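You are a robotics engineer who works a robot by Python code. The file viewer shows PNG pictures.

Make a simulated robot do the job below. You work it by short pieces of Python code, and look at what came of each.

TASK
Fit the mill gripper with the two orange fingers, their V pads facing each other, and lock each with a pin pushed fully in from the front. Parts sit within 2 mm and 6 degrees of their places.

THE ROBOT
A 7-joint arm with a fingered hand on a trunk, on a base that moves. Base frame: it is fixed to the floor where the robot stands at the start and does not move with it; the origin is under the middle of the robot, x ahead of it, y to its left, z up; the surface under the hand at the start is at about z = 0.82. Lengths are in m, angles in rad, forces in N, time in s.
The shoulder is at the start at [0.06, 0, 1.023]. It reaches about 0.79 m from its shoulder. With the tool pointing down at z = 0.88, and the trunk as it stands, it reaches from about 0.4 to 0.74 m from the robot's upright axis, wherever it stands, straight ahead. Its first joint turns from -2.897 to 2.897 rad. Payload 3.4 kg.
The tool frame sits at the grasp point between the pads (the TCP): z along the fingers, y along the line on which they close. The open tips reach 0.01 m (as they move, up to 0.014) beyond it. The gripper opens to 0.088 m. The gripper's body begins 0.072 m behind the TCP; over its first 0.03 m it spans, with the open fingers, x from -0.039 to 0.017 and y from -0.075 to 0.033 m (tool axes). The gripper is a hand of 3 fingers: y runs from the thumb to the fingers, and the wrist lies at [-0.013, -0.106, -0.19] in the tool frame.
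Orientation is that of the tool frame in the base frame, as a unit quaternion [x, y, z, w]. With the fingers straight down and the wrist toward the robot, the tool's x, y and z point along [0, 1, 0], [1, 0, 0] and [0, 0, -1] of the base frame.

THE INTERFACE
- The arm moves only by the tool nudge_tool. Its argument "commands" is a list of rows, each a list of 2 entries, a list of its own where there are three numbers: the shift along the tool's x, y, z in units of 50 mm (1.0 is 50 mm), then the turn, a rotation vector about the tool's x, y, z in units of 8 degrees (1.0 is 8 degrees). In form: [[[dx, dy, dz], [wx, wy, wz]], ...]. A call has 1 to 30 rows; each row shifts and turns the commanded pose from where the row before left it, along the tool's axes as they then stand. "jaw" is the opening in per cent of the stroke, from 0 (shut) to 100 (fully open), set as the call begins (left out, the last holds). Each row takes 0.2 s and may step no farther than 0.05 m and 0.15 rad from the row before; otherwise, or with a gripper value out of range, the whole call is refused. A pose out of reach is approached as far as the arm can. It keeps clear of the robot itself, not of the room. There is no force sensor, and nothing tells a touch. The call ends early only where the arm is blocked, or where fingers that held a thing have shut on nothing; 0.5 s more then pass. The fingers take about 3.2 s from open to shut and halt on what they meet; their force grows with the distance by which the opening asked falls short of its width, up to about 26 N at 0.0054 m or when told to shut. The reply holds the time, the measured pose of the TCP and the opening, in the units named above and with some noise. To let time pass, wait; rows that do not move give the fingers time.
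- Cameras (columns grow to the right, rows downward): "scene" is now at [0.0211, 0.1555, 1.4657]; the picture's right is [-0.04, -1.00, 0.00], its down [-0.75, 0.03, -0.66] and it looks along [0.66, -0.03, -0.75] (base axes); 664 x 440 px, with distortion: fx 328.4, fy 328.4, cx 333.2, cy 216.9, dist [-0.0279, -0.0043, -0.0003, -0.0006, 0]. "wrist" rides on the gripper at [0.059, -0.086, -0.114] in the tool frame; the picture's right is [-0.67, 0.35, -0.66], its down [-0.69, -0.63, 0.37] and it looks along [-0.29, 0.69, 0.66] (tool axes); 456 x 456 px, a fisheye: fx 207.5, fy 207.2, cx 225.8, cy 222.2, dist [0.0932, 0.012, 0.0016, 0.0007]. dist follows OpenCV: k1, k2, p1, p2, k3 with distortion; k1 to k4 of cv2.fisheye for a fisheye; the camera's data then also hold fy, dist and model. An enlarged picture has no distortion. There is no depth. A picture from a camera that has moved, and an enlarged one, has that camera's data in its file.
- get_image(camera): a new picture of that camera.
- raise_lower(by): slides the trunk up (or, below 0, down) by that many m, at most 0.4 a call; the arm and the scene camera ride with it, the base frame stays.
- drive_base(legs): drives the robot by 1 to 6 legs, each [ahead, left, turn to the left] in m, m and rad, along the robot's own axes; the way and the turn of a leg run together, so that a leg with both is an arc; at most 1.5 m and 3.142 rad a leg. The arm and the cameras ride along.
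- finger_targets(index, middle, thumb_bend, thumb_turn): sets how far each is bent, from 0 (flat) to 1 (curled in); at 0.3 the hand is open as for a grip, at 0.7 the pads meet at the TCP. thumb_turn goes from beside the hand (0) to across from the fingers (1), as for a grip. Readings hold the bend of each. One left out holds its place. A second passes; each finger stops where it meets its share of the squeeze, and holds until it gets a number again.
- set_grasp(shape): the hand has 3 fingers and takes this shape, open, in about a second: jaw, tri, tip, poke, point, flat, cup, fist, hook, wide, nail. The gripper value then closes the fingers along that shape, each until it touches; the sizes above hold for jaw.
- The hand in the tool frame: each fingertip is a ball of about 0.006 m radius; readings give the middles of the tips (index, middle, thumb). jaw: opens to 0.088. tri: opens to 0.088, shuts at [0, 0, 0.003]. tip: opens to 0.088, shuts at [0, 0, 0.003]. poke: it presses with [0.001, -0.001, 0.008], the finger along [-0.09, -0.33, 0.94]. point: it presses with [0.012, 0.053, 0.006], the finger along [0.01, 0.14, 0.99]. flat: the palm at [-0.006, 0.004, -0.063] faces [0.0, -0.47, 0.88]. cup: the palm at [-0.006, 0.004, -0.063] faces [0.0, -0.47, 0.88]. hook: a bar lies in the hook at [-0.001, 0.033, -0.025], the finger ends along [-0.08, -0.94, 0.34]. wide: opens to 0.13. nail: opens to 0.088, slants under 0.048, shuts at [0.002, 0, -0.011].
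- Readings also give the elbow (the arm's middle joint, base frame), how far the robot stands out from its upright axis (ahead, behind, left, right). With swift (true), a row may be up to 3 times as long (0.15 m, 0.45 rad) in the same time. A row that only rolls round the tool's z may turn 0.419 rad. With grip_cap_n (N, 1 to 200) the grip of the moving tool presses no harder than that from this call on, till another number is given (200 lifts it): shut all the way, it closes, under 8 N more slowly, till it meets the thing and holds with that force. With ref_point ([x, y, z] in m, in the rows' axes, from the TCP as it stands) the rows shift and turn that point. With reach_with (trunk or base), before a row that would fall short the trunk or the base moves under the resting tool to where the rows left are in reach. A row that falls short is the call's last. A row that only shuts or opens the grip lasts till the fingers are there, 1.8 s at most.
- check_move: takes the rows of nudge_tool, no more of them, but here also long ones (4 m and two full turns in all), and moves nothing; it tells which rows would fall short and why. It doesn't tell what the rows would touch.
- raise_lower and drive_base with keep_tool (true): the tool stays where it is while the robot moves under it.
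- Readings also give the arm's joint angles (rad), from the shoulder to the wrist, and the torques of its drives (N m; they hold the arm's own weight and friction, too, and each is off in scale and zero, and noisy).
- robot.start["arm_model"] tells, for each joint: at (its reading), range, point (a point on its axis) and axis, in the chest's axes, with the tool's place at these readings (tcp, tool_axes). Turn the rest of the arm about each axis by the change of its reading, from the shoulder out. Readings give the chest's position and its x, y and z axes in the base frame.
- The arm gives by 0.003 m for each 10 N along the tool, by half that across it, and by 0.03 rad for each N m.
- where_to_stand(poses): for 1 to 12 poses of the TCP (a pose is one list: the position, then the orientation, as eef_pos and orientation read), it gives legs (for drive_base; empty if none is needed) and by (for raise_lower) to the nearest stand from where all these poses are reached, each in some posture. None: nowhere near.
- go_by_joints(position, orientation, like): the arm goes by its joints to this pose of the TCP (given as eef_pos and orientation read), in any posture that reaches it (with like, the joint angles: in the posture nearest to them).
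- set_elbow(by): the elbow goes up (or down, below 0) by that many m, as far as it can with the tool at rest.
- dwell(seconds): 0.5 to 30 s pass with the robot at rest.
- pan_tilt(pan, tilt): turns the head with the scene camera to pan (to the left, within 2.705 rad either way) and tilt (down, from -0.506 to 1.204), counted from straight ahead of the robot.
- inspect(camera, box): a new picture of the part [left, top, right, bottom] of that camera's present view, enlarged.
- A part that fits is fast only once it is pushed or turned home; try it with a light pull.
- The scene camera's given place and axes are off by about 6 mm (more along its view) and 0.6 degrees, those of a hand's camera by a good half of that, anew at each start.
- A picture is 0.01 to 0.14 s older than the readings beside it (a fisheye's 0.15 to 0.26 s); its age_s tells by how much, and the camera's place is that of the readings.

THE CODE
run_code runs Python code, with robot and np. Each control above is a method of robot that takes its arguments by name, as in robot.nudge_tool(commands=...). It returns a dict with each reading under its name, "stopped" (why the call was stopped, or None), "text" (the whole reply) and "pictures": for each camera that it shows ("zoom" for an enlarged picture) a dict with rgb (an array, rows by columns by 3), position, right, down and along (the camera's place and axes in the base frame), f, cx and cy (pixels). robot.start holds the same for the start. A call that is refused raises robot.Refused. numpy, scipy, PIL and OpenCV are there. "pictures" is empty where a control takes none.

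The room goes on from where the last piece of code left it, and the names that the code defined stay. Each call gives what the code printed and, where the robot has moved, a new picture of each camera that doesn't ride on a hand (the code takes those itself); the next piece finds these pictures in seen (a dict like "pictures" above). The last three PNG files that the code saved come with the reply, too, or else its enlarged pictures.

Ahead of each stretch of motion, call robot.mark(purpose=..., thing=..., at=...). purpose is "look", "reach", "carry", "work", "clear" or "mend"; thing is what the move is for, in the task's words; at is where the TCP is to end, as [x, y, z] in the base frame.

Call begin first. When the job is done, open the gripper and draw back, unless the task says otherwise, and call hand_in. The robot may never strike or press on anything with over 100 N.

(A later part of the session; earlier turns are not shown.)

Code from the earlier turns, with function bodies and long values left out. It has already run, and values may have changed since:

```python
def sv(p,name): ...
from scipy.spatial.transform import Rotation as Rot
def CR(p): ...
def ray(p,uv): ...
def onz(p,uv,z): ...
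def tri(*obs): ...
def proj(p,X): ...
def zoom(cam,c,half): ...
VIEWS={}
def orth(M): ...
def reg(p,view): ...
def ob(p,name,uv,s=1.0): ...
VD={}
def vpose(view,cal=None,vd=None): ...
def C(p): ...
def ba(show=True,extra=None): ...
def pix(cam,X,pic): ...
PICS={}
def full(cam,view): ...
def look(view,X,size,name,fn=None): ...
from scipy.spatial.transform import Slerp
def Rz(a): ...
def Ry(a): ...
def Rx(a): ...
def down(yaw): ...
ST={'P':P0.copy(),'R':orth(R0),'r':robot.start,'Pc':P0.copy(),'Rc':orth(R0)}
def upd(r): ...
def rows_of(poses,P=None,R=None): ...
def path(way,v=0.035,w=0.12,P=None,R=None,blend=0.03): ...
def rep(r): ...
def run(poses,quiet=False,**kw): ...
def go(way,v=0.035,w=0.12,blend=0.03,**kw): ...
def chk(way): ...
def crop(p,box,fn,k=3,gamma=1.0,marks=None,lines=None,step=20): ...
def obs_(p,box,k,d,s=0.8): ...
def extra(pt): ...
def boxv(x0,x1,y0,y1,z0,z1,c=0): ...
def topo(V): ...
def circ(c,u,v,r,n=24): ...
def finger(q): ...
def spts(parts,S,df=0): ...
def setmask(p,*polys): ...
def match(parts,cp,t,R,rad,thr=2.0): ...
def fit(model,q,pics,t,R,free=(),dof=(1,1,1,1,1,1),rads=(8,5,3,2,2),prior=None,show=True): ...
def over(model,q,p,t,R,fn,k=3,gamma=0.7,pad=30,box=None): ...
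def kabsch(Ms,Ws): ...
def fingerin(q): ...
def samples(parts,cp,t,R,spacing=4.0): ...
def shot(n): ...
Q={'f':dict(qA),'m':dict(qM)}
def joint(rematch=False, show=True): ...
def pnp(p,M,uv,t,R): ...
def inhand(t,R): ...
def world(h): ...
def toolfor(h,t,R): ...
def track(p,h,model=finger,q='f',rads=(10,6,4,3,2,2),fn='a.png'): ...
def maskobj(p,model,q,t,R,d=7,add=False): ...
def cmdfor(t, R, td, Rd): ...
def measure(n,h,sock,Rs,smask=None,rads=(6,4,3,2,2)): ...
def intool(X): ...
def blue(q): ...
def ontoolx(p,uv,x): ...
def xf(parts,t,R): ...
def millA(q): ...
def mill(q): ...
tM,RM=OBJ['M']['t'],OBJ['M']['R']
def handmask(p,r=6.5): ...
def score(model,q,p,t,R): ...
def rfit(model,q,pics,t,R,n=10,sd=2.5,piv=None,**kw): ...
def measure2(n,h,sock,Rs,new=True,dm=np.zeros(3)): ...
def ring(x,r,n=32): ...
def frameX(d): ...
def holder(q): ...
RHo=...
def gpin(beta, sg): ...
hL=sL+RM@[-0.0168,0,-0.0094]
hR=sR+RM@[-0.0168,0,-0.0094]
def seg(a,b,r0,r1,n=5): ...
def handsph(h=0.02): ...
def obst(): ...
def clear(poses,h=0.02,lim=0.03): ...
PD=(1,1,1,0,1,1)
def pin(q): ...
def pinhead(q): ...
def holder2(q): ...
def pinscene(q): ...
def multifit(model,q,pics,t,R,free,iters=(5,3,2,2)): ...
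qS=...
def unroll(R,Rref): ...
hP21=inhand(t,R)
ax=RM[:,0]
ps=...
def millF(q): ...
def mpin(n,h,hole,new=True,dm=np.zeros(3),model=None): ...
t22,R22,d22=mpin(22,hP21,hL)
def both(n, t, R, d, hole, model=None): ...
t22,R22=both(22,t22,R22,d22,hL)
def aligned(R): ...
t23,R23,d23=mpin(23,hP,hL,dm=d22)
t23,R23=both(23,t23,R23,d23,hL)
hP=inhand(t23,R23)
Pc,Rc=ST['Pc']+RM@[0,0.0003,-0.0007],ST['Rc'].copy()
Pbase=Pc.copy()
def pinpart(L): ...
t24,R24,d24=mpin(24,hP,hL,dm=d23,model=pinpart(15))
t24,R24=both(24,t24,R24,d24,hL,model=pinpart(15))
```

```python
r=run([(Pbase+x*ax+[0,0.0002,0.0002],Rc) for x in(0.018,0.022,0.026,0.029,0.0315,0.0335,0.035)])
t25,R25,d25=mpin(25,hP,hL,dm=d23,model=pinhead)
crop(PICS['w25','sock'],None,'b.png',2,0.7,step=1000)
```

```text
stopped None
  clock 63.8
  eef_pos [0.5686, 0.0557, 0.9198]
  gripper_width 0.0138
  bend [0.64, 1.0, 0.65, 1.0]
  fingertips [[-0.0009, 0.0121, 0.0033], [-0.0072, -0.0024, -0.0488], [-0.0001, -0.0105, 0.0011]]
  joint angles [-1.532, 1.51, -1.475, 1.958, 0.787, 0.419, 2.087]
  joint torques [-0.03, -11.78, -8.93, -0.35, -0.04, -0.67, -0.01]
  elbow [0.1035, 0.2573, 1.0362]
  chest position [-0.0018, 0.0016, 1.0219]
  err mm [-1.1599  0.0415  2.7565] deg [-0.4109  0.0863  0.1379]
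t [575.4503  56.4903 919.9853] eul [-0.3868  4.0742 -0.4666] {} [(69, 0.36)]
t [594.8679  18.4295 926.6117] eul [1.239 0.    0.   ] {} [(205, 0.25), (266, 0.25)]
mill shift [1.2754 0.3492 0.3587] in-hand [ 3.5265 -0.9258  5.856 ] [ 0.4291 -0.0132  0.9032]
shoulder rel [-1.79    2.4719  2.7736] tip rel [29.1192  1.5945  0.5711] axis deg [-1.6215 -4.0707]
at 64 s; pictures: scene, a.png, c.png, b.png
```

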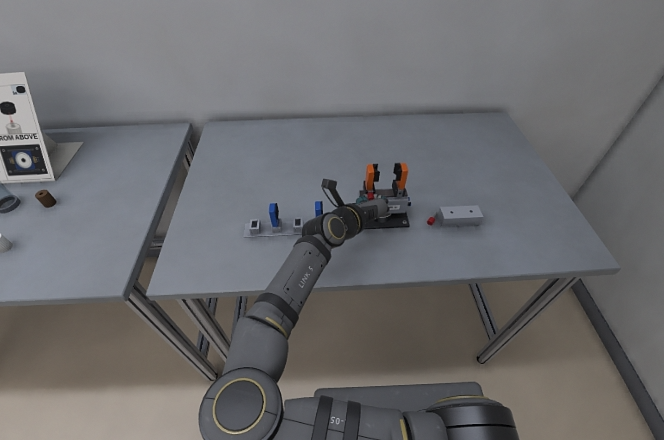

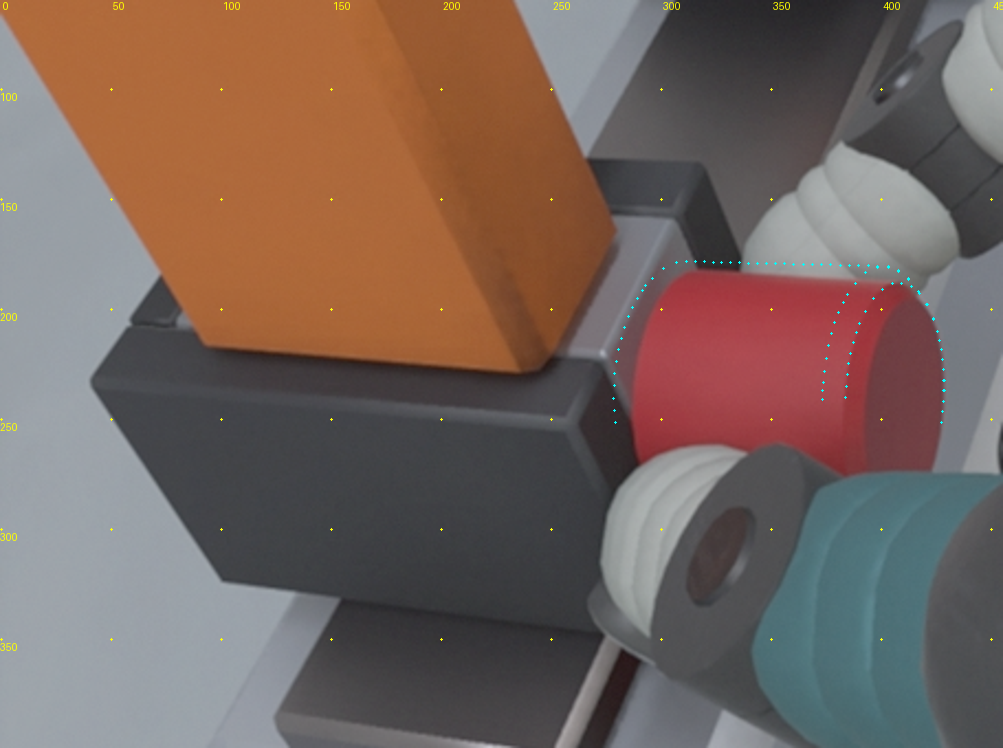

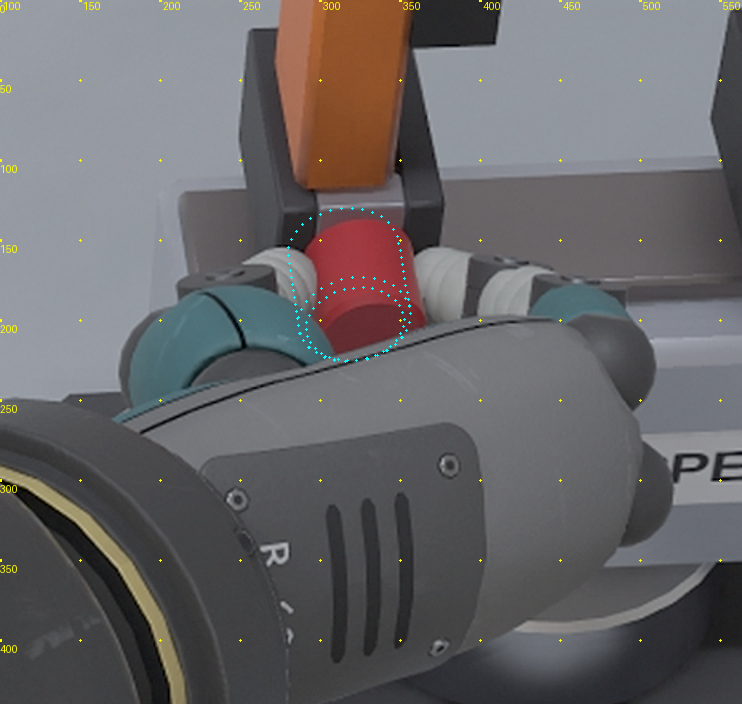

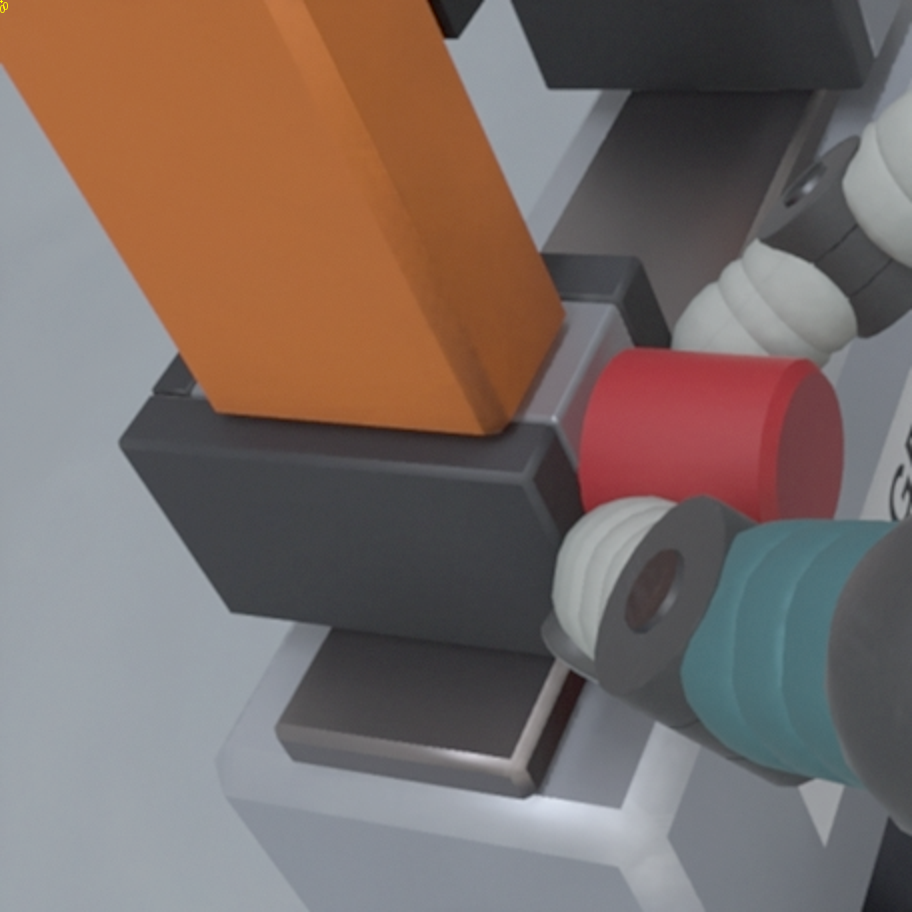

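```python
def gap(n,hole,d,key='pin',cam='w'):
    p=PICS[cam+str(n),key]; best=[]
    for g in np.arange(-0.5,6,0.25):
        for dy,dz in((0,0),(.2,-.2),(-.2,.2),(0,-.3),(.4,-.4),(-.4,.4)):
            best.append((score(pinhead,Q['p'],p,hole+d+RM@np.array([-g,dy,dz])/1000,RM),g,dy,dz))
    b=max(best); print('gap mm',b)
    over(pinhead,Q['p'],p,hole+d+RM@np.array([-b[1],b[2],b[3]])/1000,RM,'a.png' if cam=='w' else 'c.png',k=4,pad=60); return b[1]
gap(25,hL,d25); gap(25,hL,np.zeros(3),cam='s')
```

```text
gap mm (65.62285330982016, np.float64(0.5), 0.4, -0.4)
gap mm (48.69309608878327, np.float64(0.5), 0, -0.3)
at 64 s; pictures: a.png, c.png
```

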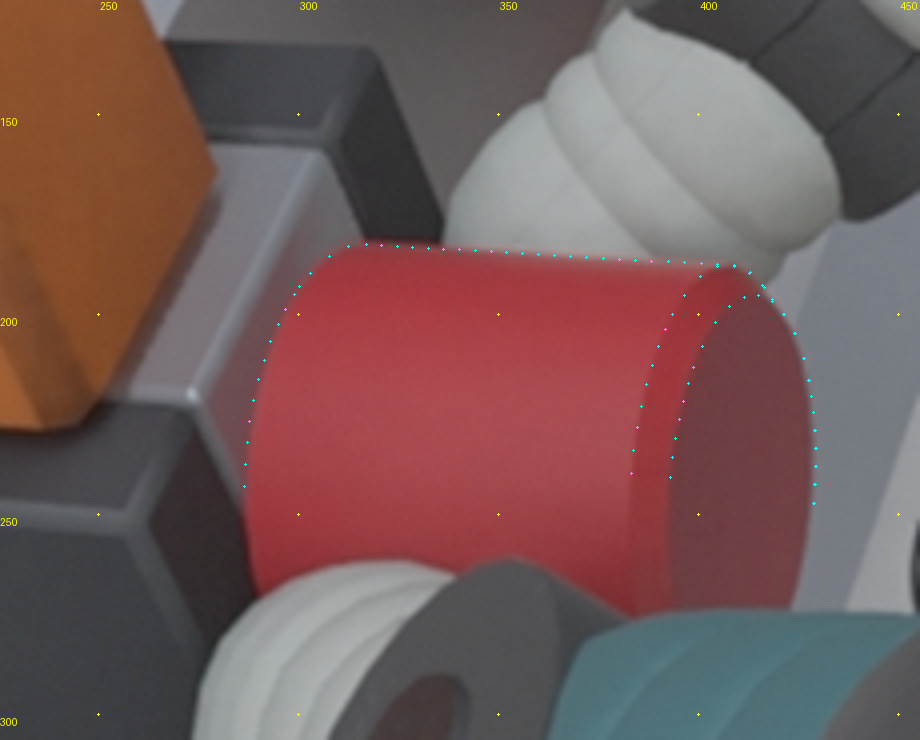

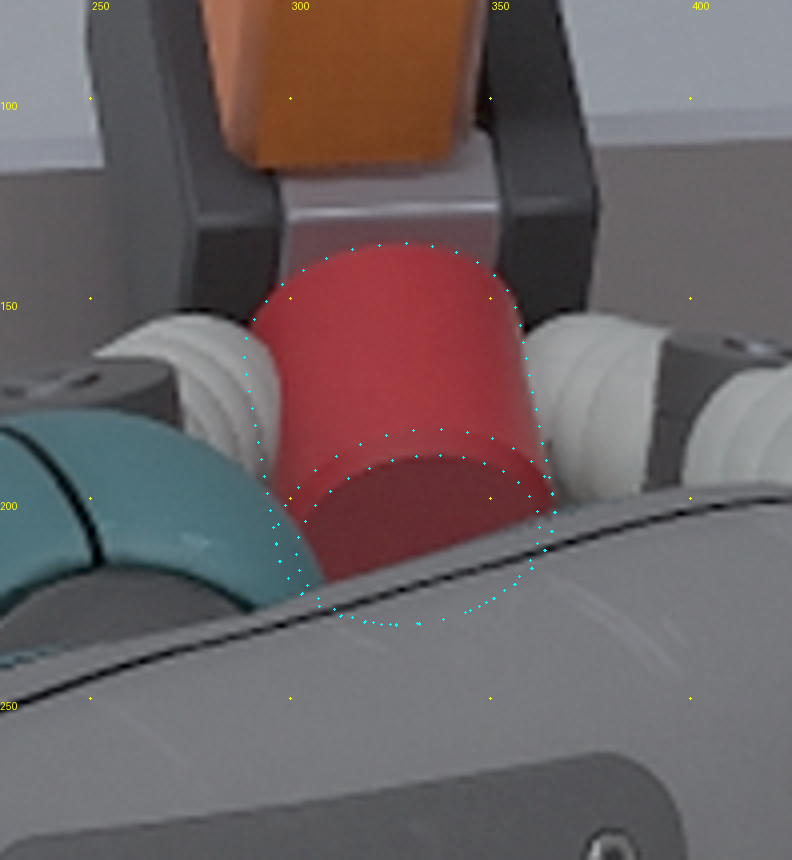

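```python
Pc=ST['Pc'].copy()
robot.mark(purpose='work',thing='light pull on the left pin',at=(Pc-0.005*ax).tolist())
r=run([(Pc-x*ax,Rc) for x in(0.0,0.001,0.0025,0.004,0.005)],grip_cap_n=2)
def mgap(n,hole,dm=np.zeros(3)):
    w,s=shot(n)
    p=look(w,hole+RM@[-0.005,0,0],0.065,'pin'); handmask(p)
    p1=look(w,hole+RM@[0.015,0,0],0.07,'sock'); handmask(p1); maskobj(p1,pinhead,Q['p'],hole+dm,RM,add=True,d=9)
    p0=look(w,tM+[0,0,-0.005],0.12,'socks'); handmask(p0); maskobj(p0,pinhead,Q['p'],hole+dm,RM,add=True,d=7)
    _,tm,Rm=fit(millF,Q['m'],[p1,p0],tM+dm,RM,dof=(1,1,1,0,0,0),rads=(12,8,5,3,2,2))
    look(s,hole+[-0.01,0,0],0.10,'pin')
    gap(n,hole,tm-tM); gap(n,hole,np.zeros(3),cam='s'); print('tips rel',(np.array(ST['r']['fingertips'])@ST['R'].T+ST['P']-hole-(tm-tM))@RM*1000); return tm-tM
d26=mgap(26,hL,d25)
```

```text
stopped None
  clock 65.5
  eef_pos [0.5646, 0.0559, 0.9183]
  gripper_width 0.0139
  bend [0.63, 0.96, 0.64, 1.0]
  fingertips [[-0.0002, 0.0131, 0.0035], [-0.0067, -0.0031, -0.0441], [0.0003, -0.0116, 0.0019]]
  joint angles [-1.548, 1.508, -1.473, 1.976, 0.787, 0.415, 2.087]
  joint torques [-0.22, -11.2, -8.62, 0.1, -0.12, -0.32, -0.01]
  elbow [0.1014, 0.2579, 1.0349]
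  chest position [-0.0012, 0.0016, 1.0219]
  err mm [-0.1611  0.3496  1.2565] deg [-0.2131  0.0838  0.2535]
t [593.8207  17.2675 927.4794] eul [1.239 0.    0.   ] {} [(193, 0.26), (267, 0.27)]
gap mm (31.717773802450715, np.float64(3.0), 0.4, -0.4)
gap mm (43.86961254871275, np.float64(4.0), 0.4, -0.4)
tips rel [[ -9.1495  -9.9486  -1.6914]
 [-53.1098   7.9796  16.0997]
 [ -9.3206  14.7759  -0.4401]]
at 65 s; pictures: scene, a.png, c.png
```

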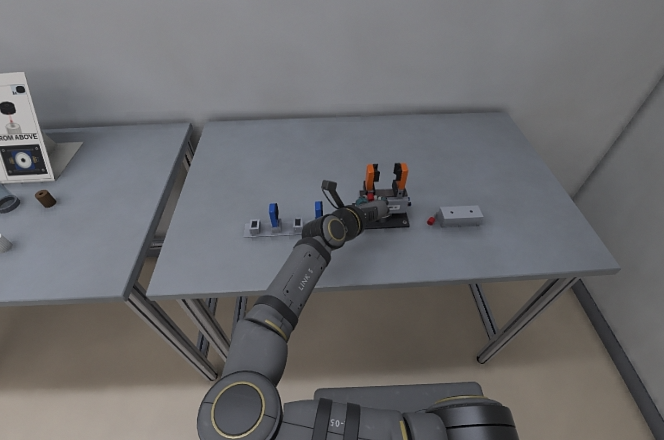

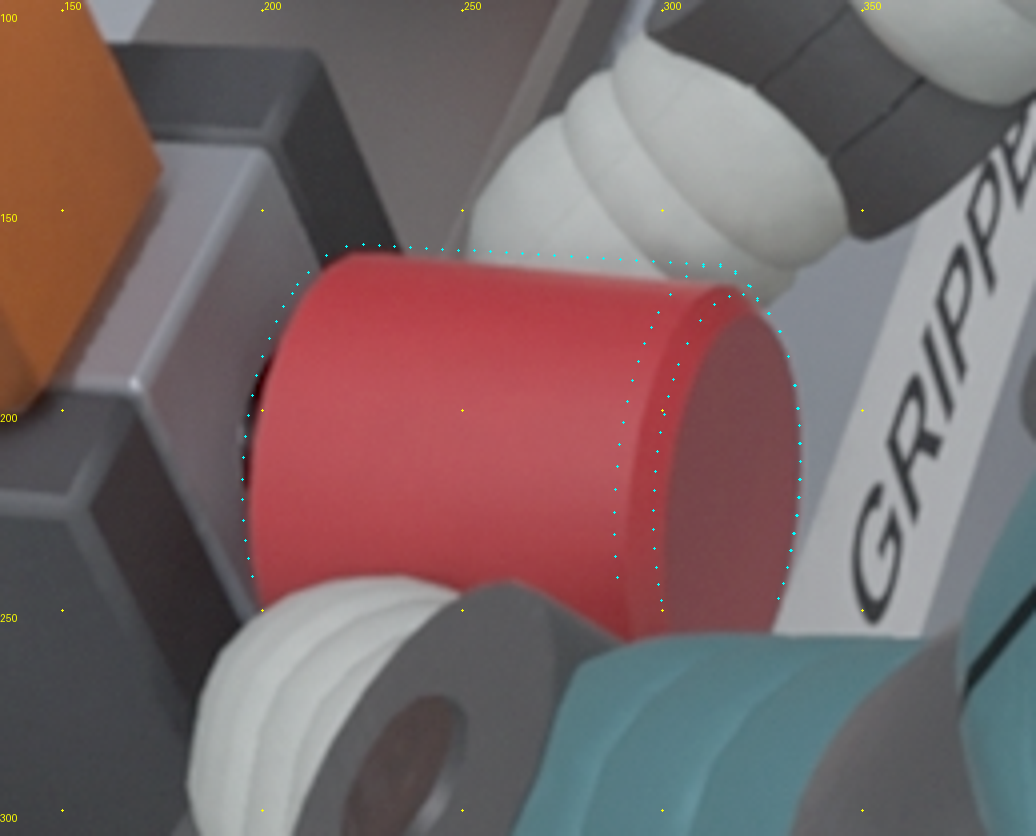

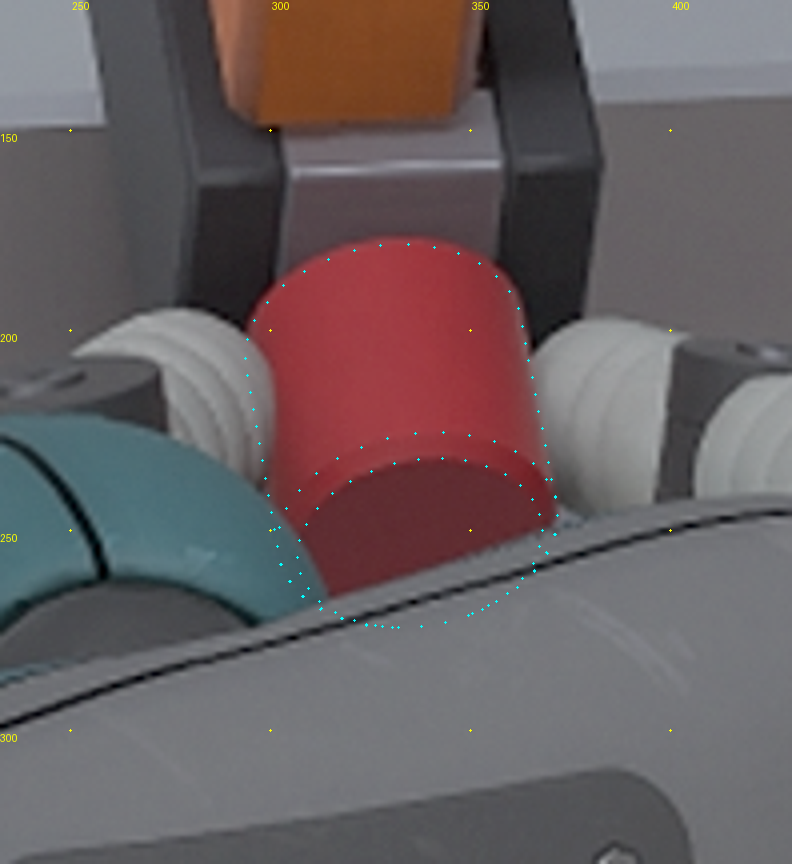

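```python
Pc=ST['Pc']+RM@[-0.005,-0.0014,0.0003]
robot.mark(purpose='work',thing='pin pushed into the left finger',at=(Pc+0.0075*ax).tolist())
r=run([(ST['Pc'],Rc)],jaw=25,quiet=True)
r=run([(Pc,Rc)],quiet=True)
r=run([(Pc,Rc)],jaw=0,grip_cap_n=14); 
r=run([(Pc+x*ax,Rc) for x in(0.002,0.004,0.006,0.0075)])
d27=mgap(27,hL,d26)
```

```text
stopped None
  clock 68.9
  eef_pos [0.5594, 0.0544, 0.9179]
  gripper_width 0.0109
  bend [0.65, 0.98, 0.65, 1.0]
  fingertips [[0.0, 0.0104, 0.002], [-0.0068, -0.0035, -0.0448], [0.0001, -0.0115, 0.0016]]
  joint angles [-1.564, 1.503, -1.471, 1.998, 0.789, 0.407, 2.084]
  joint torques [-0.13, -11.2, -8.63, -0.13, -0.09, -0.4, 0.0]
  elbow [0.096, 0.2587, 1.0377]
  chest position [-0.0012, 0.0016, 1.0219]
  err mm [-0.3925  0.3574  0.5565] deg [-0.312   0.0851  0.1957]
  stopped None
  clock 70.1
  eef_pos [0.5649, 0.0545, 0.9175]
  gripper_width 0.011
  bend [0.65, 1.0, 0.66, 1.0]
  fingertips [[0.0, 0.0104, 0.002], [-0.0076, -0.0022, -0.0503], [-0.0011, -0.0108, 0.0019]]
  joint angles [-1.545, 1.504, -1.473, 1.976, 0.787, 0.415, 2.084]
  joint torques [0.96, -11.81, -9.95, -1.02, -0.05, -1.2, 0.05]
  elbow [0.1038, 0.2577, 1.0368]
  chest position [-0.0018, 0.0014, 1.0223]
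  err mm [-2.3908  0.2953  0.1565] deg [-0.352   0.1849  0.0386]
t [594.2655  17.7166 927.2296] eul [1.239 0.    0.   ] {} [(207, 0.26), (277, 0.27)]
gap mm (73.82771034780595, np.float64(0.5), 0.4, -0.4)
gap mm (65.06193774821435, np.float64(0.25), 0, -0.3)
tips rel [[-10.4751  -9.0569  -1.3034]
 [-59.117    5.6839  17.8924]
 [-10.1886  12.1493  -2.2385]]
at 70 s; pictures: scene, a.png, c.png
```

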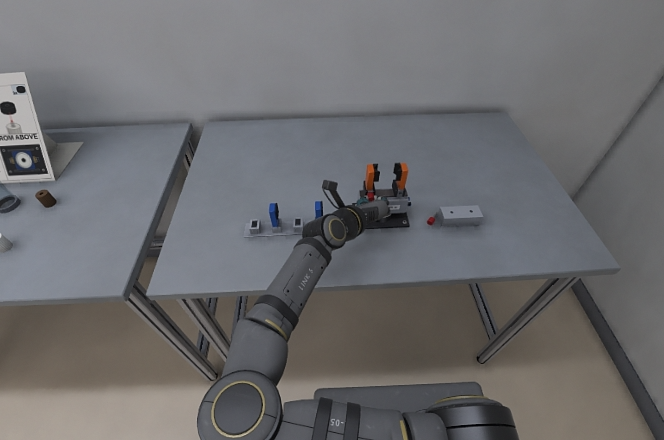

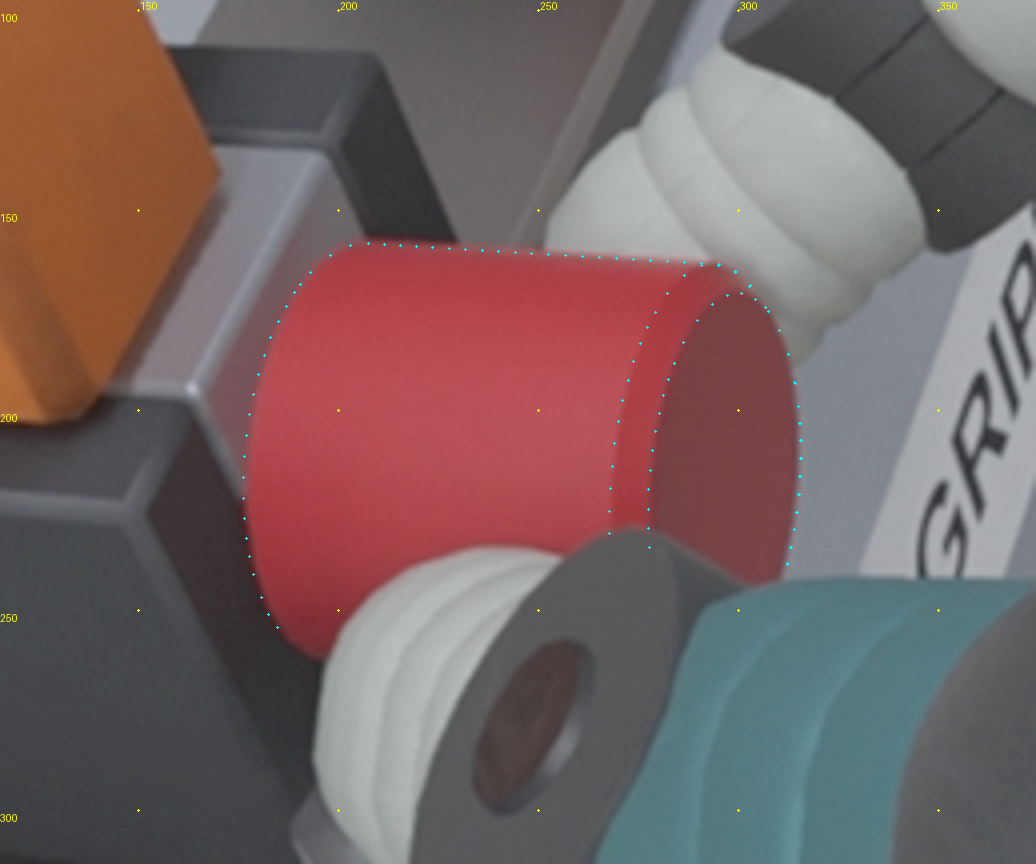

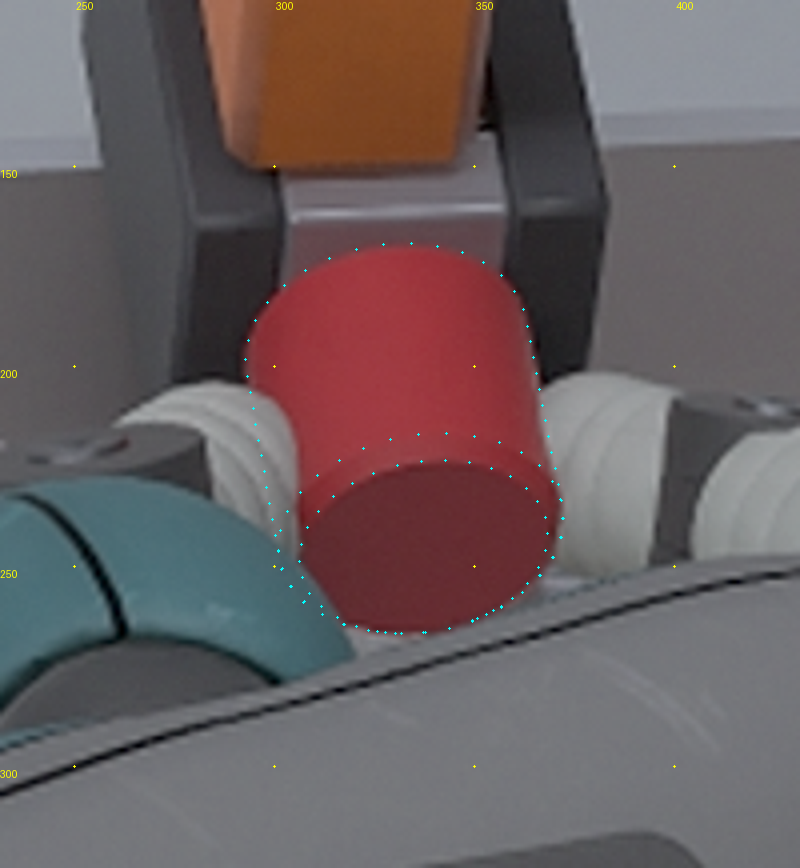

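```python
r=run([(Pc+x*ax,Rc) for x in(0.009,0.0105,0.0105)])
d28=mgap(28,hL,d27)
robot.mark(purpose='work',thing='light pull on the left pin',at=(Pc+0.001*ax).tolist())
r=run([(Pc+x*ax,Rc) for x in(0.007,0.0045)],quiet=True)
r=run([(Pc+x*ax,Rc) for x in(0.004,0.0025,0.001)],grip_cap_n=2)
d29=mgap(29,hL,d27)
```

```text
stopped None
  clock 71.1
  eef_pos [0.5662, 0.0537, 0.9179]
  gripper_width 0.0112
  bend [0.65, 1.0, 0.65, 1.0]
  fingertips [[0.0, 0.0104, 0.002], [-0.0076, -0.0022, -0.0503], [-0.0023, -0.0119, 0.0022]]
  joint angles [-1.534, 1.503, -1.473, 1.967, 0.787, 0.417, 2.082]
  joint torques [1.63, -11.38, -10.46, -1.34, -0.05, -1.45, 0.1]
  elbow [0.1027, 0.257, 1.0361]
  chest position [-0.0023, 0.0016, 1.0223]
  err mm [-4.0901 -0.5696  0.5565] deg [-0.253   0.1837  0.0964]
t [594.7201  16.4136 928.1212] eul [1.239 0.    0.   ] {} [(201, 0.27), (279, 0.27)]
gap mm (60.395459506092905, np.float64(0.5), 0.2, -0.2)
gap mm (52.293971942429785, np.float64(0.75), 0, 0)
tips rel [[ -9.6084  -8.5694  -1.813 ]
 [-58.2662   6.0893  17.4055]
 [ -9.628   13.7522  -3.9026]]
  stopped None
  clock 73.1
  eef_pos [0.5608, 0.0537, 0.9189]
  gripper_width 0.0115
  bend [0.64, 0.98, 0.65, 1.0]
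  fingertips [[-0.0001, 0.0119, 0.0034], [-0.0064, -0.0035, -0.0463], [0.0008, -0.0132, 0.0034]]
  joint angles [-1.557, 1.501, -1.471, 1.995, 0.789, 0.405, 2.082]
  joint torques [0.12, -10.38, -8.5, 0.42, -0.15, -0.25, 0.02]
  elbow [0.1006, 0.2596, 1.0378]
  chest position [-0.0008, 0.0015, 1.0225]
  err mm [ 0.0077 -0.3642  1.5565] deg [-0.2559 -0.072   0.096 ]
t [594.3652  17.9101 926.3313] eul [1.239 0.    0.   ] {} [(182, 0.25), (265, 0.25)]
gap mm (61.88048416499827, np.float64(1.75), -0.2, 0.2)
gap mm (62.082859774229995, np.float64(2.25), -0.4, 0.4)
tips rel [[-13.5731 -11.5043   0.2106]
 [-59.2971   5.832   19.0708]
 [-12.0734  13.5544   1.0068]]
at 73 s; pictures: scene, a.png, c.png
```

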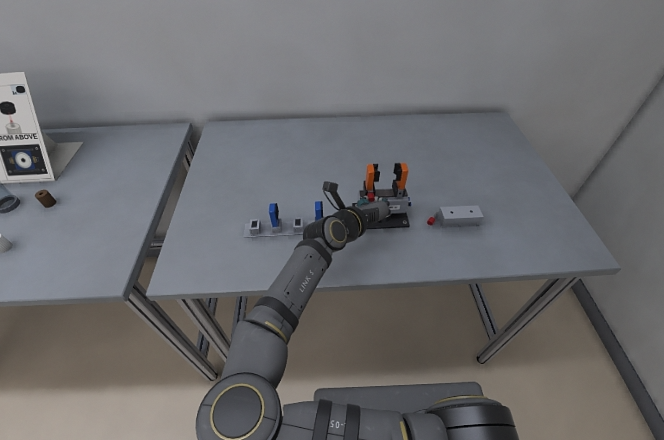

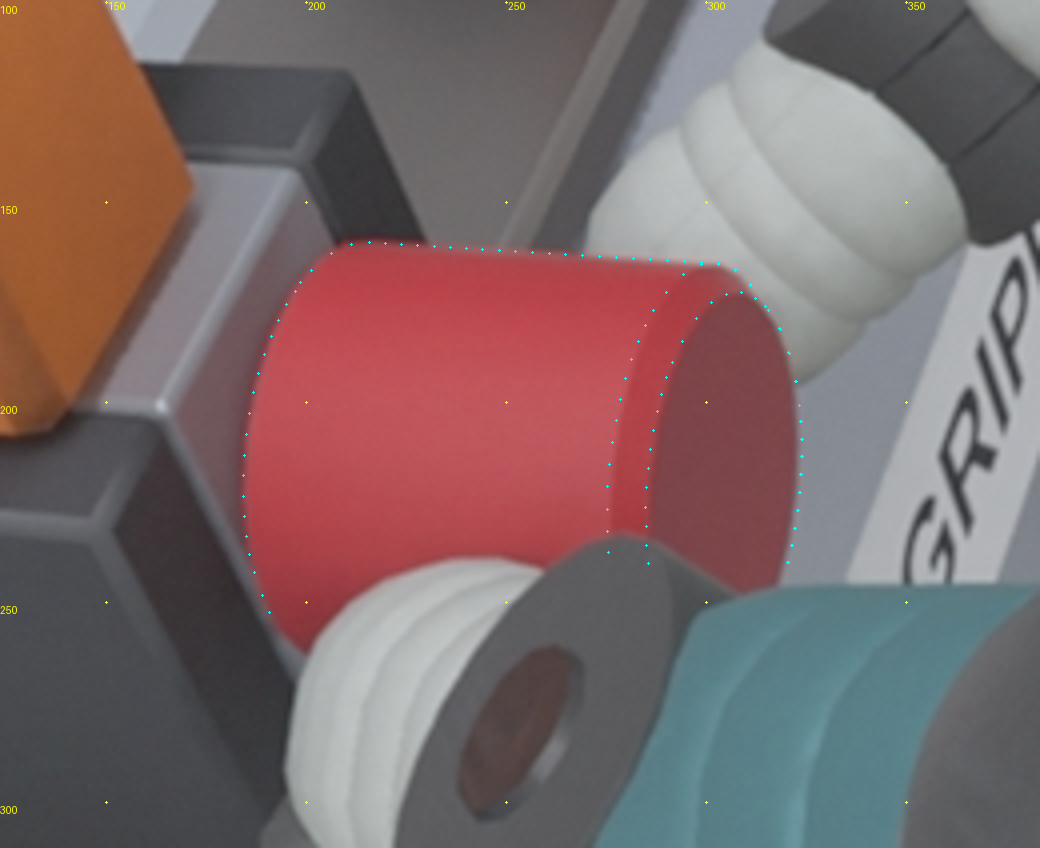

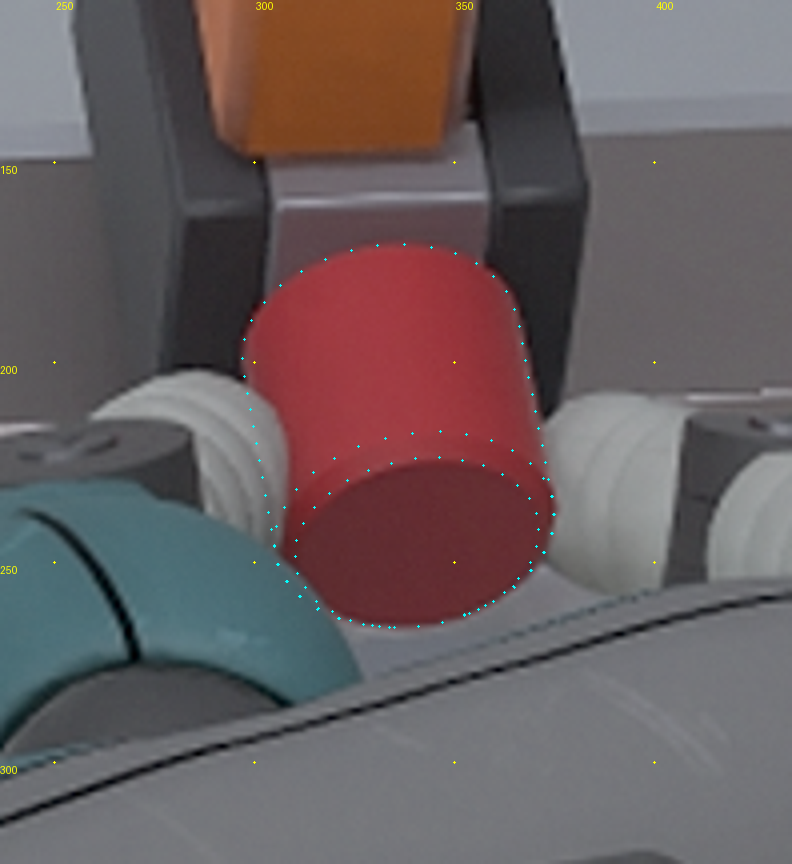

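```python
robot.mark(purpose='work',thing='pin pushed into the left finger',at=(Pc+0.005*ax).tolist())
r=run([(Pc+x*ax,Rc) for x in(0.002,0.004,0.0055)],grip_cap_n=6,quiet=True)
robot.mark(purpose='clear',thing='left pin',at=(Pc-0.04*ax).tolist())
r=run([(ST['Pc'],Rc)],jaw=30)
d30=mgap(30,hL,d27)
tH_=np.array([0.5695,-0.1833,0.8537])
tP1=tH_+RHo@np.array([qS['x1'],qS['y1'],qS['z1']])/1000; RP1=RHo@Rz(qS['a1'])
g1,G1=gpin(42,-1); g1[0]-=0.0012
mP,mR=tP1+RP1@g1,RP1@G1; print(mP,mR)
jR=RM@Rx(30)@G1; jP=hR+RM@Rx(30)@g1
print('wrist',jP+jR@[-0.013,-0.106,-0.19],'cam',jP+jR@[0.059,-0.086,-0.114])
Pc0=ST['Pc'].copy(); mid=Slerp([0,1],Rot.from_matrix([Rc,mR]))
pre=mP+[0,0,0.022]-0.012*RP1[:,0]
ps=path([(Pc0-0.035*ax,Rc),([0.50,-0.04,0.93],mid(0.55).as_matrix()),(mP+[-0.035,0.01,0.055],mid(0.95).as_matrix()),(pre,mR)],v=0.025,w=0.14,blend=0.015)
clear(ps[3:],h=0.02); clear([(mP,mR)],h=0.0175); clear([(jP,jR)],h=0.012); print(len(ps))
chk(ps+[(mP,mR),(mP+[-0.03,0,0.08],mR),(jP-0.05*ax,jR),(jP,jR)])
```

```text
stopped None
  clock 75.6
  eef_pos [0.5653, 0.0545, 0.9185]
  gripper_width 0.0247
  bend [0.57, 0.94, 0.59, 1.0]
  fingertips [[0.0002, 0.0185, 0.0038], [-0.0072, -0.0036, -0.0411], [0.0001, -0.0195, 0.0026]]
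  joint angles [-1.543, 1.503, -1.473, 1.976, 0.787, 0.41, 2.082]
  joint torques [-0.31, -11.3, -8.66, -0.02, -0.09, -0.36, 0.0]
  elbow [0.1011, 0.2572, 1.0371]
  chest position [-0.0008, 0.0014, 1.0225]
  err mm [0.0088 0.3385 1.1565] deg [-0.2542  0.0847  0.0968]
t [594.8242  17.3063 926.5579] eul [1.239 0.    0.   ] {} [(201, 0.25), (270, 0.26)]
gap mm (67.79131037389635, np.float64(0.75), 0, -0.3)
gap mm (45.63877672706351, np.float64(2.0), -0.4, 0.4)
tips rel [[ -9.2904 -16.8031  -0.3623]
 [-51.0465   7.0733  15.3071]
 [ -8.7798  21.209    0.1578]]
[ 0.5618 -0.1074  0.8279] [[-0.5782  0.6283  0.5206]
 [ 0.4669  0.778  -0.4204]
 [-0.6691  0.     -0.7431]]
wrist [ 0.4516 -0.1889  0.9956] cam [ 0.4474 -0.1193  0.915 ]
{('thumb', 'table'): 23, ('thumb', 'holder'): 10, ('index', 'table'): 23, ('index', 'mill'): 5, ('index', 'plate'): 26, ('palm', 'mill'): 24}
{('thumb', 'table'): 1, ('thumb', 'holder'): 2, ('index', 'table'): 1, ('index', 'mill'): 3, ('index', 'plate'): 15, ('palm', 'mill'): 16}
{('thumb', 'mill'): 1, ('thumb', 'sockR'): 2, ('thumb', 'fingR'): 8, ('index', 'mill'): 13, ('index', 'sockR'): 3, ('index', 'fingR'): 6}
23
every row is in reach
fingertips at the last pose, as now bent (base frame): [[0.567, -0.002, 0.926], [0.543, -0.041, 0.948], [0.567, -0.036, 0.907]]
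at 76 s; pictures: scene, a.png, c.png
```

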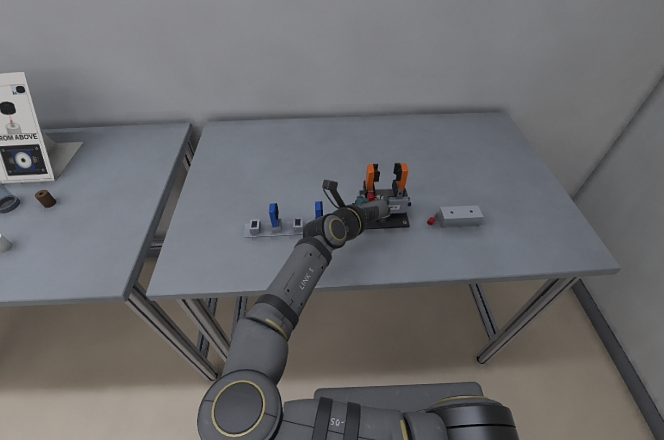

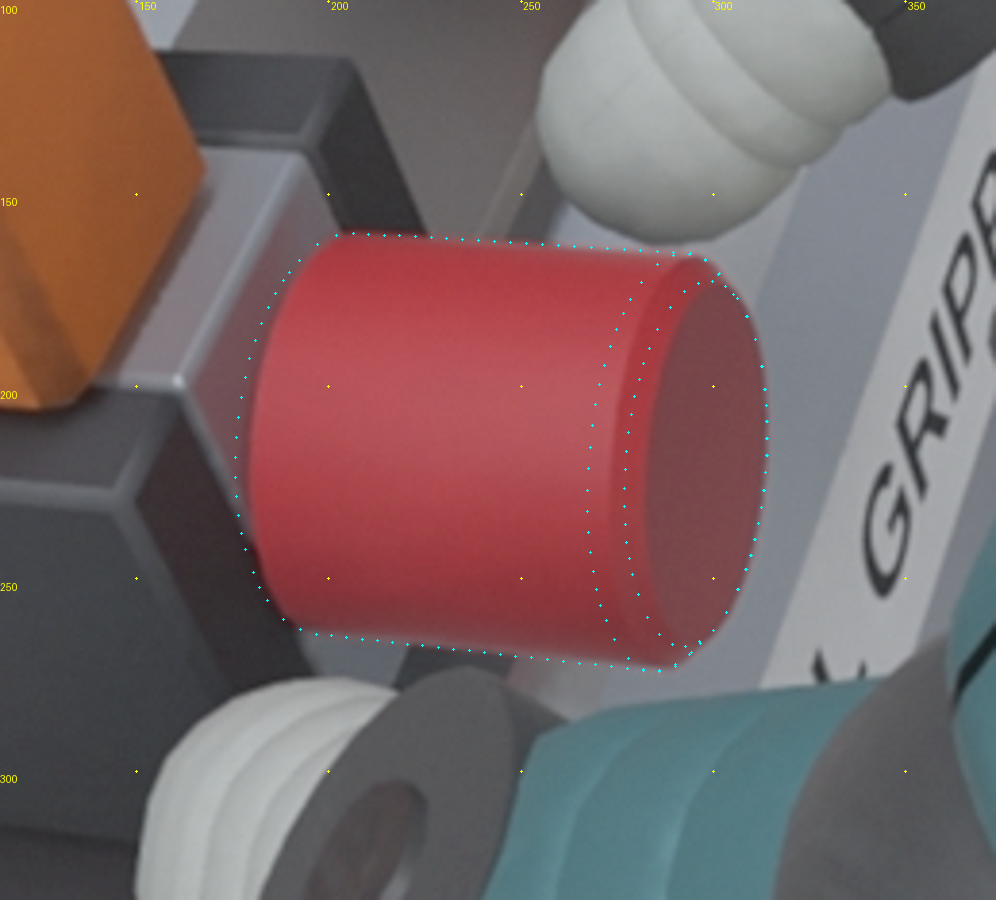

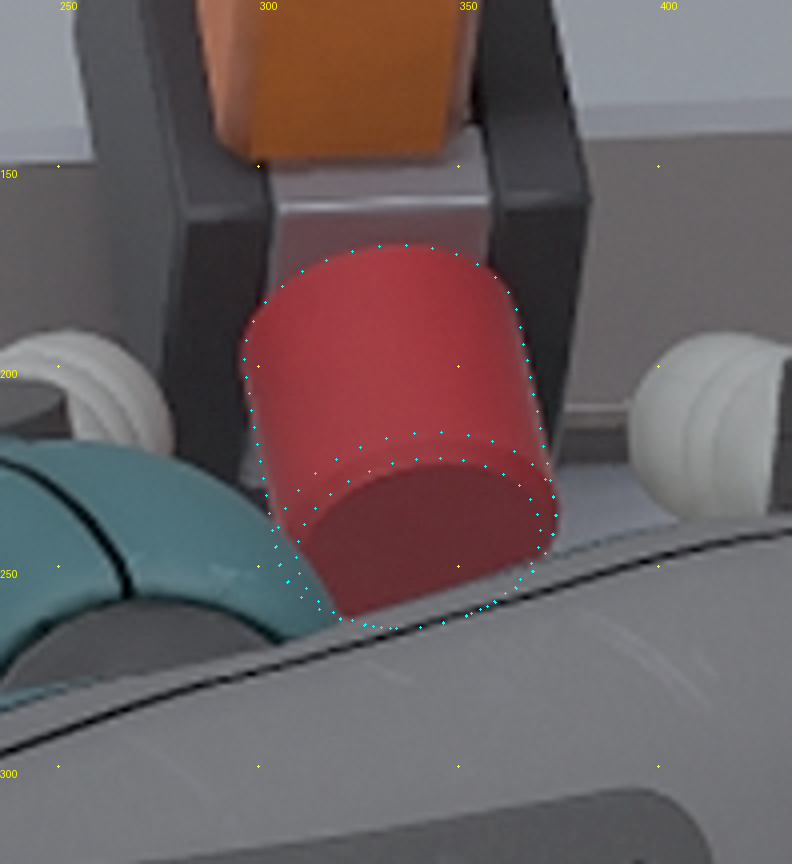

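```python
def seat(n,hole,d,cams='ws',g0=0.8):
    w,s='w%d'%n,'s%d'%n; pics=[]
    if 'w' in cams: pics.append(PICS[w,'pin'])
    if 's' in cams:
        VD.pop(s,None); ps_=PICS[s,'pin']; pm=dict(ps_); maskobj(pm,pinhead,Q['p'],hole,RM,d=9)
        _,tm,_=fit(millF,Q['m'],[pm],tM,RM,dof=(0,1,1,0,0,0),rads=(4,3,2,2),show=False)
        VD[s]=np.r_[VIEWS[s][2].T@(tM+d-tm),0,0,0]; pics.append(ps_)
    _,t,R=rfit(pinhead,Q['p'],pics,hole+d+RM@[-g0/1000,0,-0.0003],RM,dof=PD,n=6,sd=0.7,piv=hole+d,show=False)
    print(n,'shoulder rel',RM.T@(t-hole-d)*1000,'axis deg',np.degrees(RM.T@R[:,0])[1:])
    for p,f in zip(pics,('a.png','c.png')): over(pinhead,Q['p'],p,t,R,f,k=3,pad=50)
for n,d in((25,d25),(27,d27),(28,d28),(29,d29),(30,d30)): seat(n,hL,d)
```

```text
Traceback (most recent call last):
  File "code63", line 12, in <module>
    for n,d in((25,d25),(27,d27),(28,d28),(29,d29),(30,d30)): seat(n,hL,d)
                                                              ~~~~^^^^^^^^
  File "code63", line 9, in seat
    _,t,R=rfit(pinhead,Q['p'],pics,hole+d+RM@[-g0/1000,0,-0.0003],RM,dof=PD,n=6,sd=0.7,piv=hole+d,show=False)
          ~~~~^^^^^^^^^^^^^^^^^^^^^^^^^^^^^^^^^^^^^^^^^^^^^^^^^^^^^^^^^^^^^^^^^^^^^^^^^^^^^^^^^^^^^^^^^^^^^^^
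  File "code42", line 11, in rfit
    _,t2,R2=_fit(model,q,pics,tt,D@R,rads=(3,2,2) if i==0 else (8,5,3,2,2),show=False,**kw); sc=sum(score(model,q,p,t2,R2) for p in pics)
            ~~~~^^^^^^^^^^^^^^^^^^^^^^^^^^^^^^^^^^^^^^^^^^^^^^^^^^^^^^^^^^^^^^^^^^^^^^^^^^^
TypeError: fit() got multiple values for keyword argument 'show'
at 76 s; pictures: none, as the robot has not moved
```

```python
def seat(n,hole,d,cams='ws',g0=0.8):
    w,s='w%d'%n,'s%d'%n; pics=[]
    if 'w' in cams: pics.append(PICS[w,'pin'])
    if 's' in cams:
        VD.pop(s,None); ps_=PICS[s,'pin']; pm=dict(ps_); maskobj(pm,pinhead,Q['p'],hole,RM,d=9)
        _,tm,_=fit(millF,Q['m'],[pm],tM,RM,dof=(0,1,1,0,0,0),rads=(4,3,2,2),show=False)
        VD[s]=np.r_[VIEWS[s][2].T@(tM+d-tm),0,0,0]; pics.append(ps_)
    _,t,R=rfit(pinhead,Q['p'],pics,hole+d+RM@[-g0/1000,0,-0.0003],RM,dof=PD,n=6,sd=0.7,piv=hole+d)
    print(n,'shoulder rel',RM.T@(t-hole-d)*1000,'axis deg',np.degrees(RM.T@R[:,0])[1:])
    for p,f in zip(pics,('a.png','c.png')): over(pinhead,Q['p'],p,t,R,f,k=3,pad=50)
for n,d in((25,d25),(27,d27),(28,d28),(29,d29),(30,d30)): seat(n,hL,d)
```

```text
t [577.0963  54.1106 916.5047] eul [ 1.2162 -0.4164  0.3078] {} [(94, 0.24), (95, 0.5)]
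25 shoulder rel [-0.1959  0.0571 -0.707 ] axis deg [-0.0228  0.4164]
t [576.4698  53.3289 917.2107] eul [ 1.3098 -0.5158 -1.6368] {} [(109, 0.24), (107, 0.49)]
27 shoulder rel [-0.2215 -0.0112 -0.619 ] axis deg [0.0708 0.5158]
t [576.8662  51.9594 918.1068] eul [ 1.5465 -0.4402 -0.0018] {} [(115, 0.24), (98, 0.73)]
28 shoulder rel [-0.2811 -0.0764 -0.6144] axis deg [0.3075 0.4402]
t [575.4674  52.9601 916.7531] eul [ 1.8247 -1.1612 -0.008 ] {} [(108, 0.24), (114, 0.33)]
29 shoulder rel [-1.3355 -0.5496 -0.1782] axis deg [0.5855 1.1611]
t [576.654   52.6019 916.53  ] eul [ 3.2329 -2.6181 -1.6979] {} [(165, 0.24), (103, 0.48)]
30 shoulder rel [-0.6027 -0.3197 -0.6279] axis deg [1.9913 2.6172]
at 76 s; pictures: a.png, c.png
```

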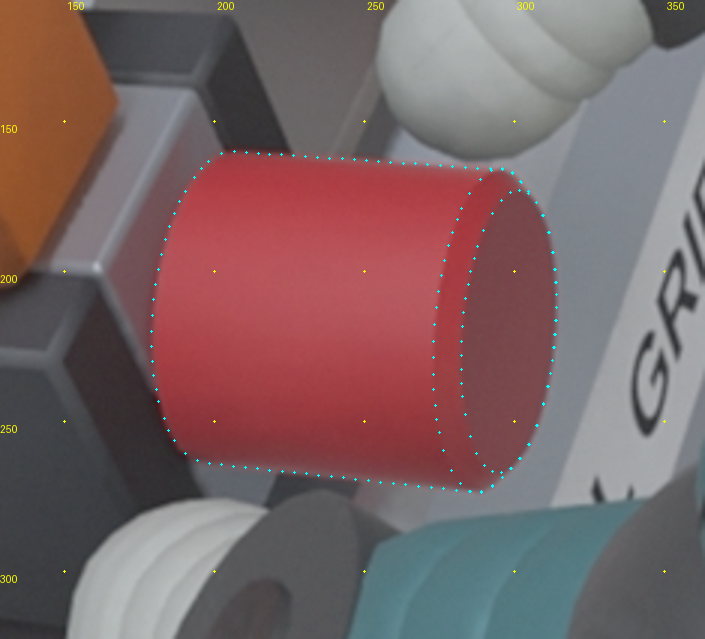

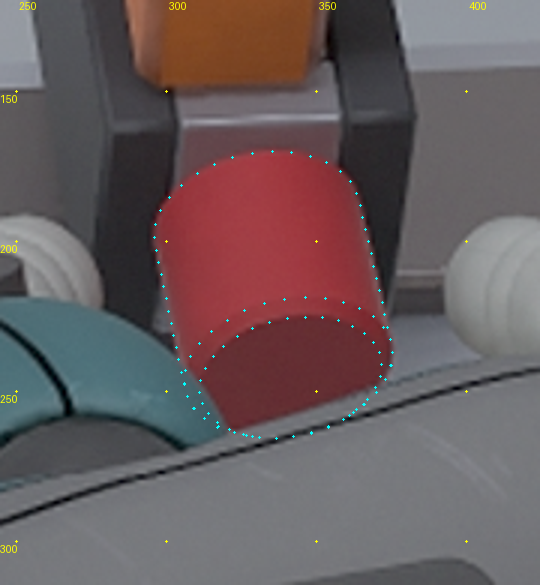

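```python
pre=mP+[0,0,0.018]-0.012*RP1[:,0]
ps=path([(Pc0-0.04*ax,Rc),([0.495,-0.04,0.93],mid(0.55).as_matrix()),(mP+[-0.04,0.012,0.055],mid(0.95).as_matrix()),(pre,mR)],v=0.025,w=0.14,blend=0.012)
clear(ps[2:],h=0.02); print(np.array([p_[0] for p_ in ps[:5]]))
robot.mark(purpose='reach',thing='pin lying on the table',at=mP.tolist())
r=run(ps,jaw=26)
w,s=shot(31)
p=look(w,tP1,0.09,'pin1','b.png'); p0=look(w,tH_+[0,0.02,-0.015],0.14,'holder'); handmask(p); handmask(p0)
def pinscene(q): return holder2(q)[:2]+[('loop',circ([0,-25,0.05],[1,0,0],[0,1,0],q['r']),np.array([0,0,1.]))]+xf(pin(q),np.array([q['x1'],q['y1'],q['z1']]),Rz(q['a1'])@Ry(q['b1']))
_,tH31,_=fit(pinscene,Q['p'],[p,p0],tH_,RHo,dof=(1,1,1,0,0,0),rads=(14,10,6,4,2,2)); over(pinscene,Q['p'],p0,tH31,RHo,'a.png',box=[0,0,456,456],k=2)
look(s,tP1+[0,0,0.01],0.12,'pin1','c.png')
```

```text
{('thumb', 'table'): 19, ('thumb', 'holder'): 10, ('index', 'table'): 19, ('index', 'mill'): 5, ('index', 'plate'): 23, ('palm', 'mill'): 24}
[[0.5532 0.0539 0.9173]
 [0.5306 0.0528 0.9174]
 [0.523  0.0462 0.9183]
 [0.5203 0.0378 0.9194]
 [0.5175 0.0294 0.9206]]
  stopped None
  clock 80.9
  eef_pos [0.5514, -0.1014, 0.8476]
  gripper_width 0.0217
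  bend [0.59, 0.93, 0.6, 1.0]
  fingertips [[-0.0003, 0.017, 0.0033], [-0.0072, -0.0028, -0.0397], [0.0005, -0.0181, 0.0028]]
  joint angles [-0.841, 1.592, -1.499, 2.07, -0.588, -1.4, 0.653]
  joint torques [-0.38, -11.33, -8.01, 0.02, 0.44, 0.05, -0.02]
  elbow [0.2589, 0.1699, 1.0154]
  chest position [-0.0002, 0.0009, 1.0237]
  err mm [-1.094  -1.5442  1.6648] deg [-0.0854  0.2779 -0.057 ]
t [ 568.6726 -182.8525  854.8704] eul [1.258 0.    0.   ] {} [(200, 0.46), (368, 0.36)]
at 81 s; pictures: scene, b.png, a.png, c.png
```

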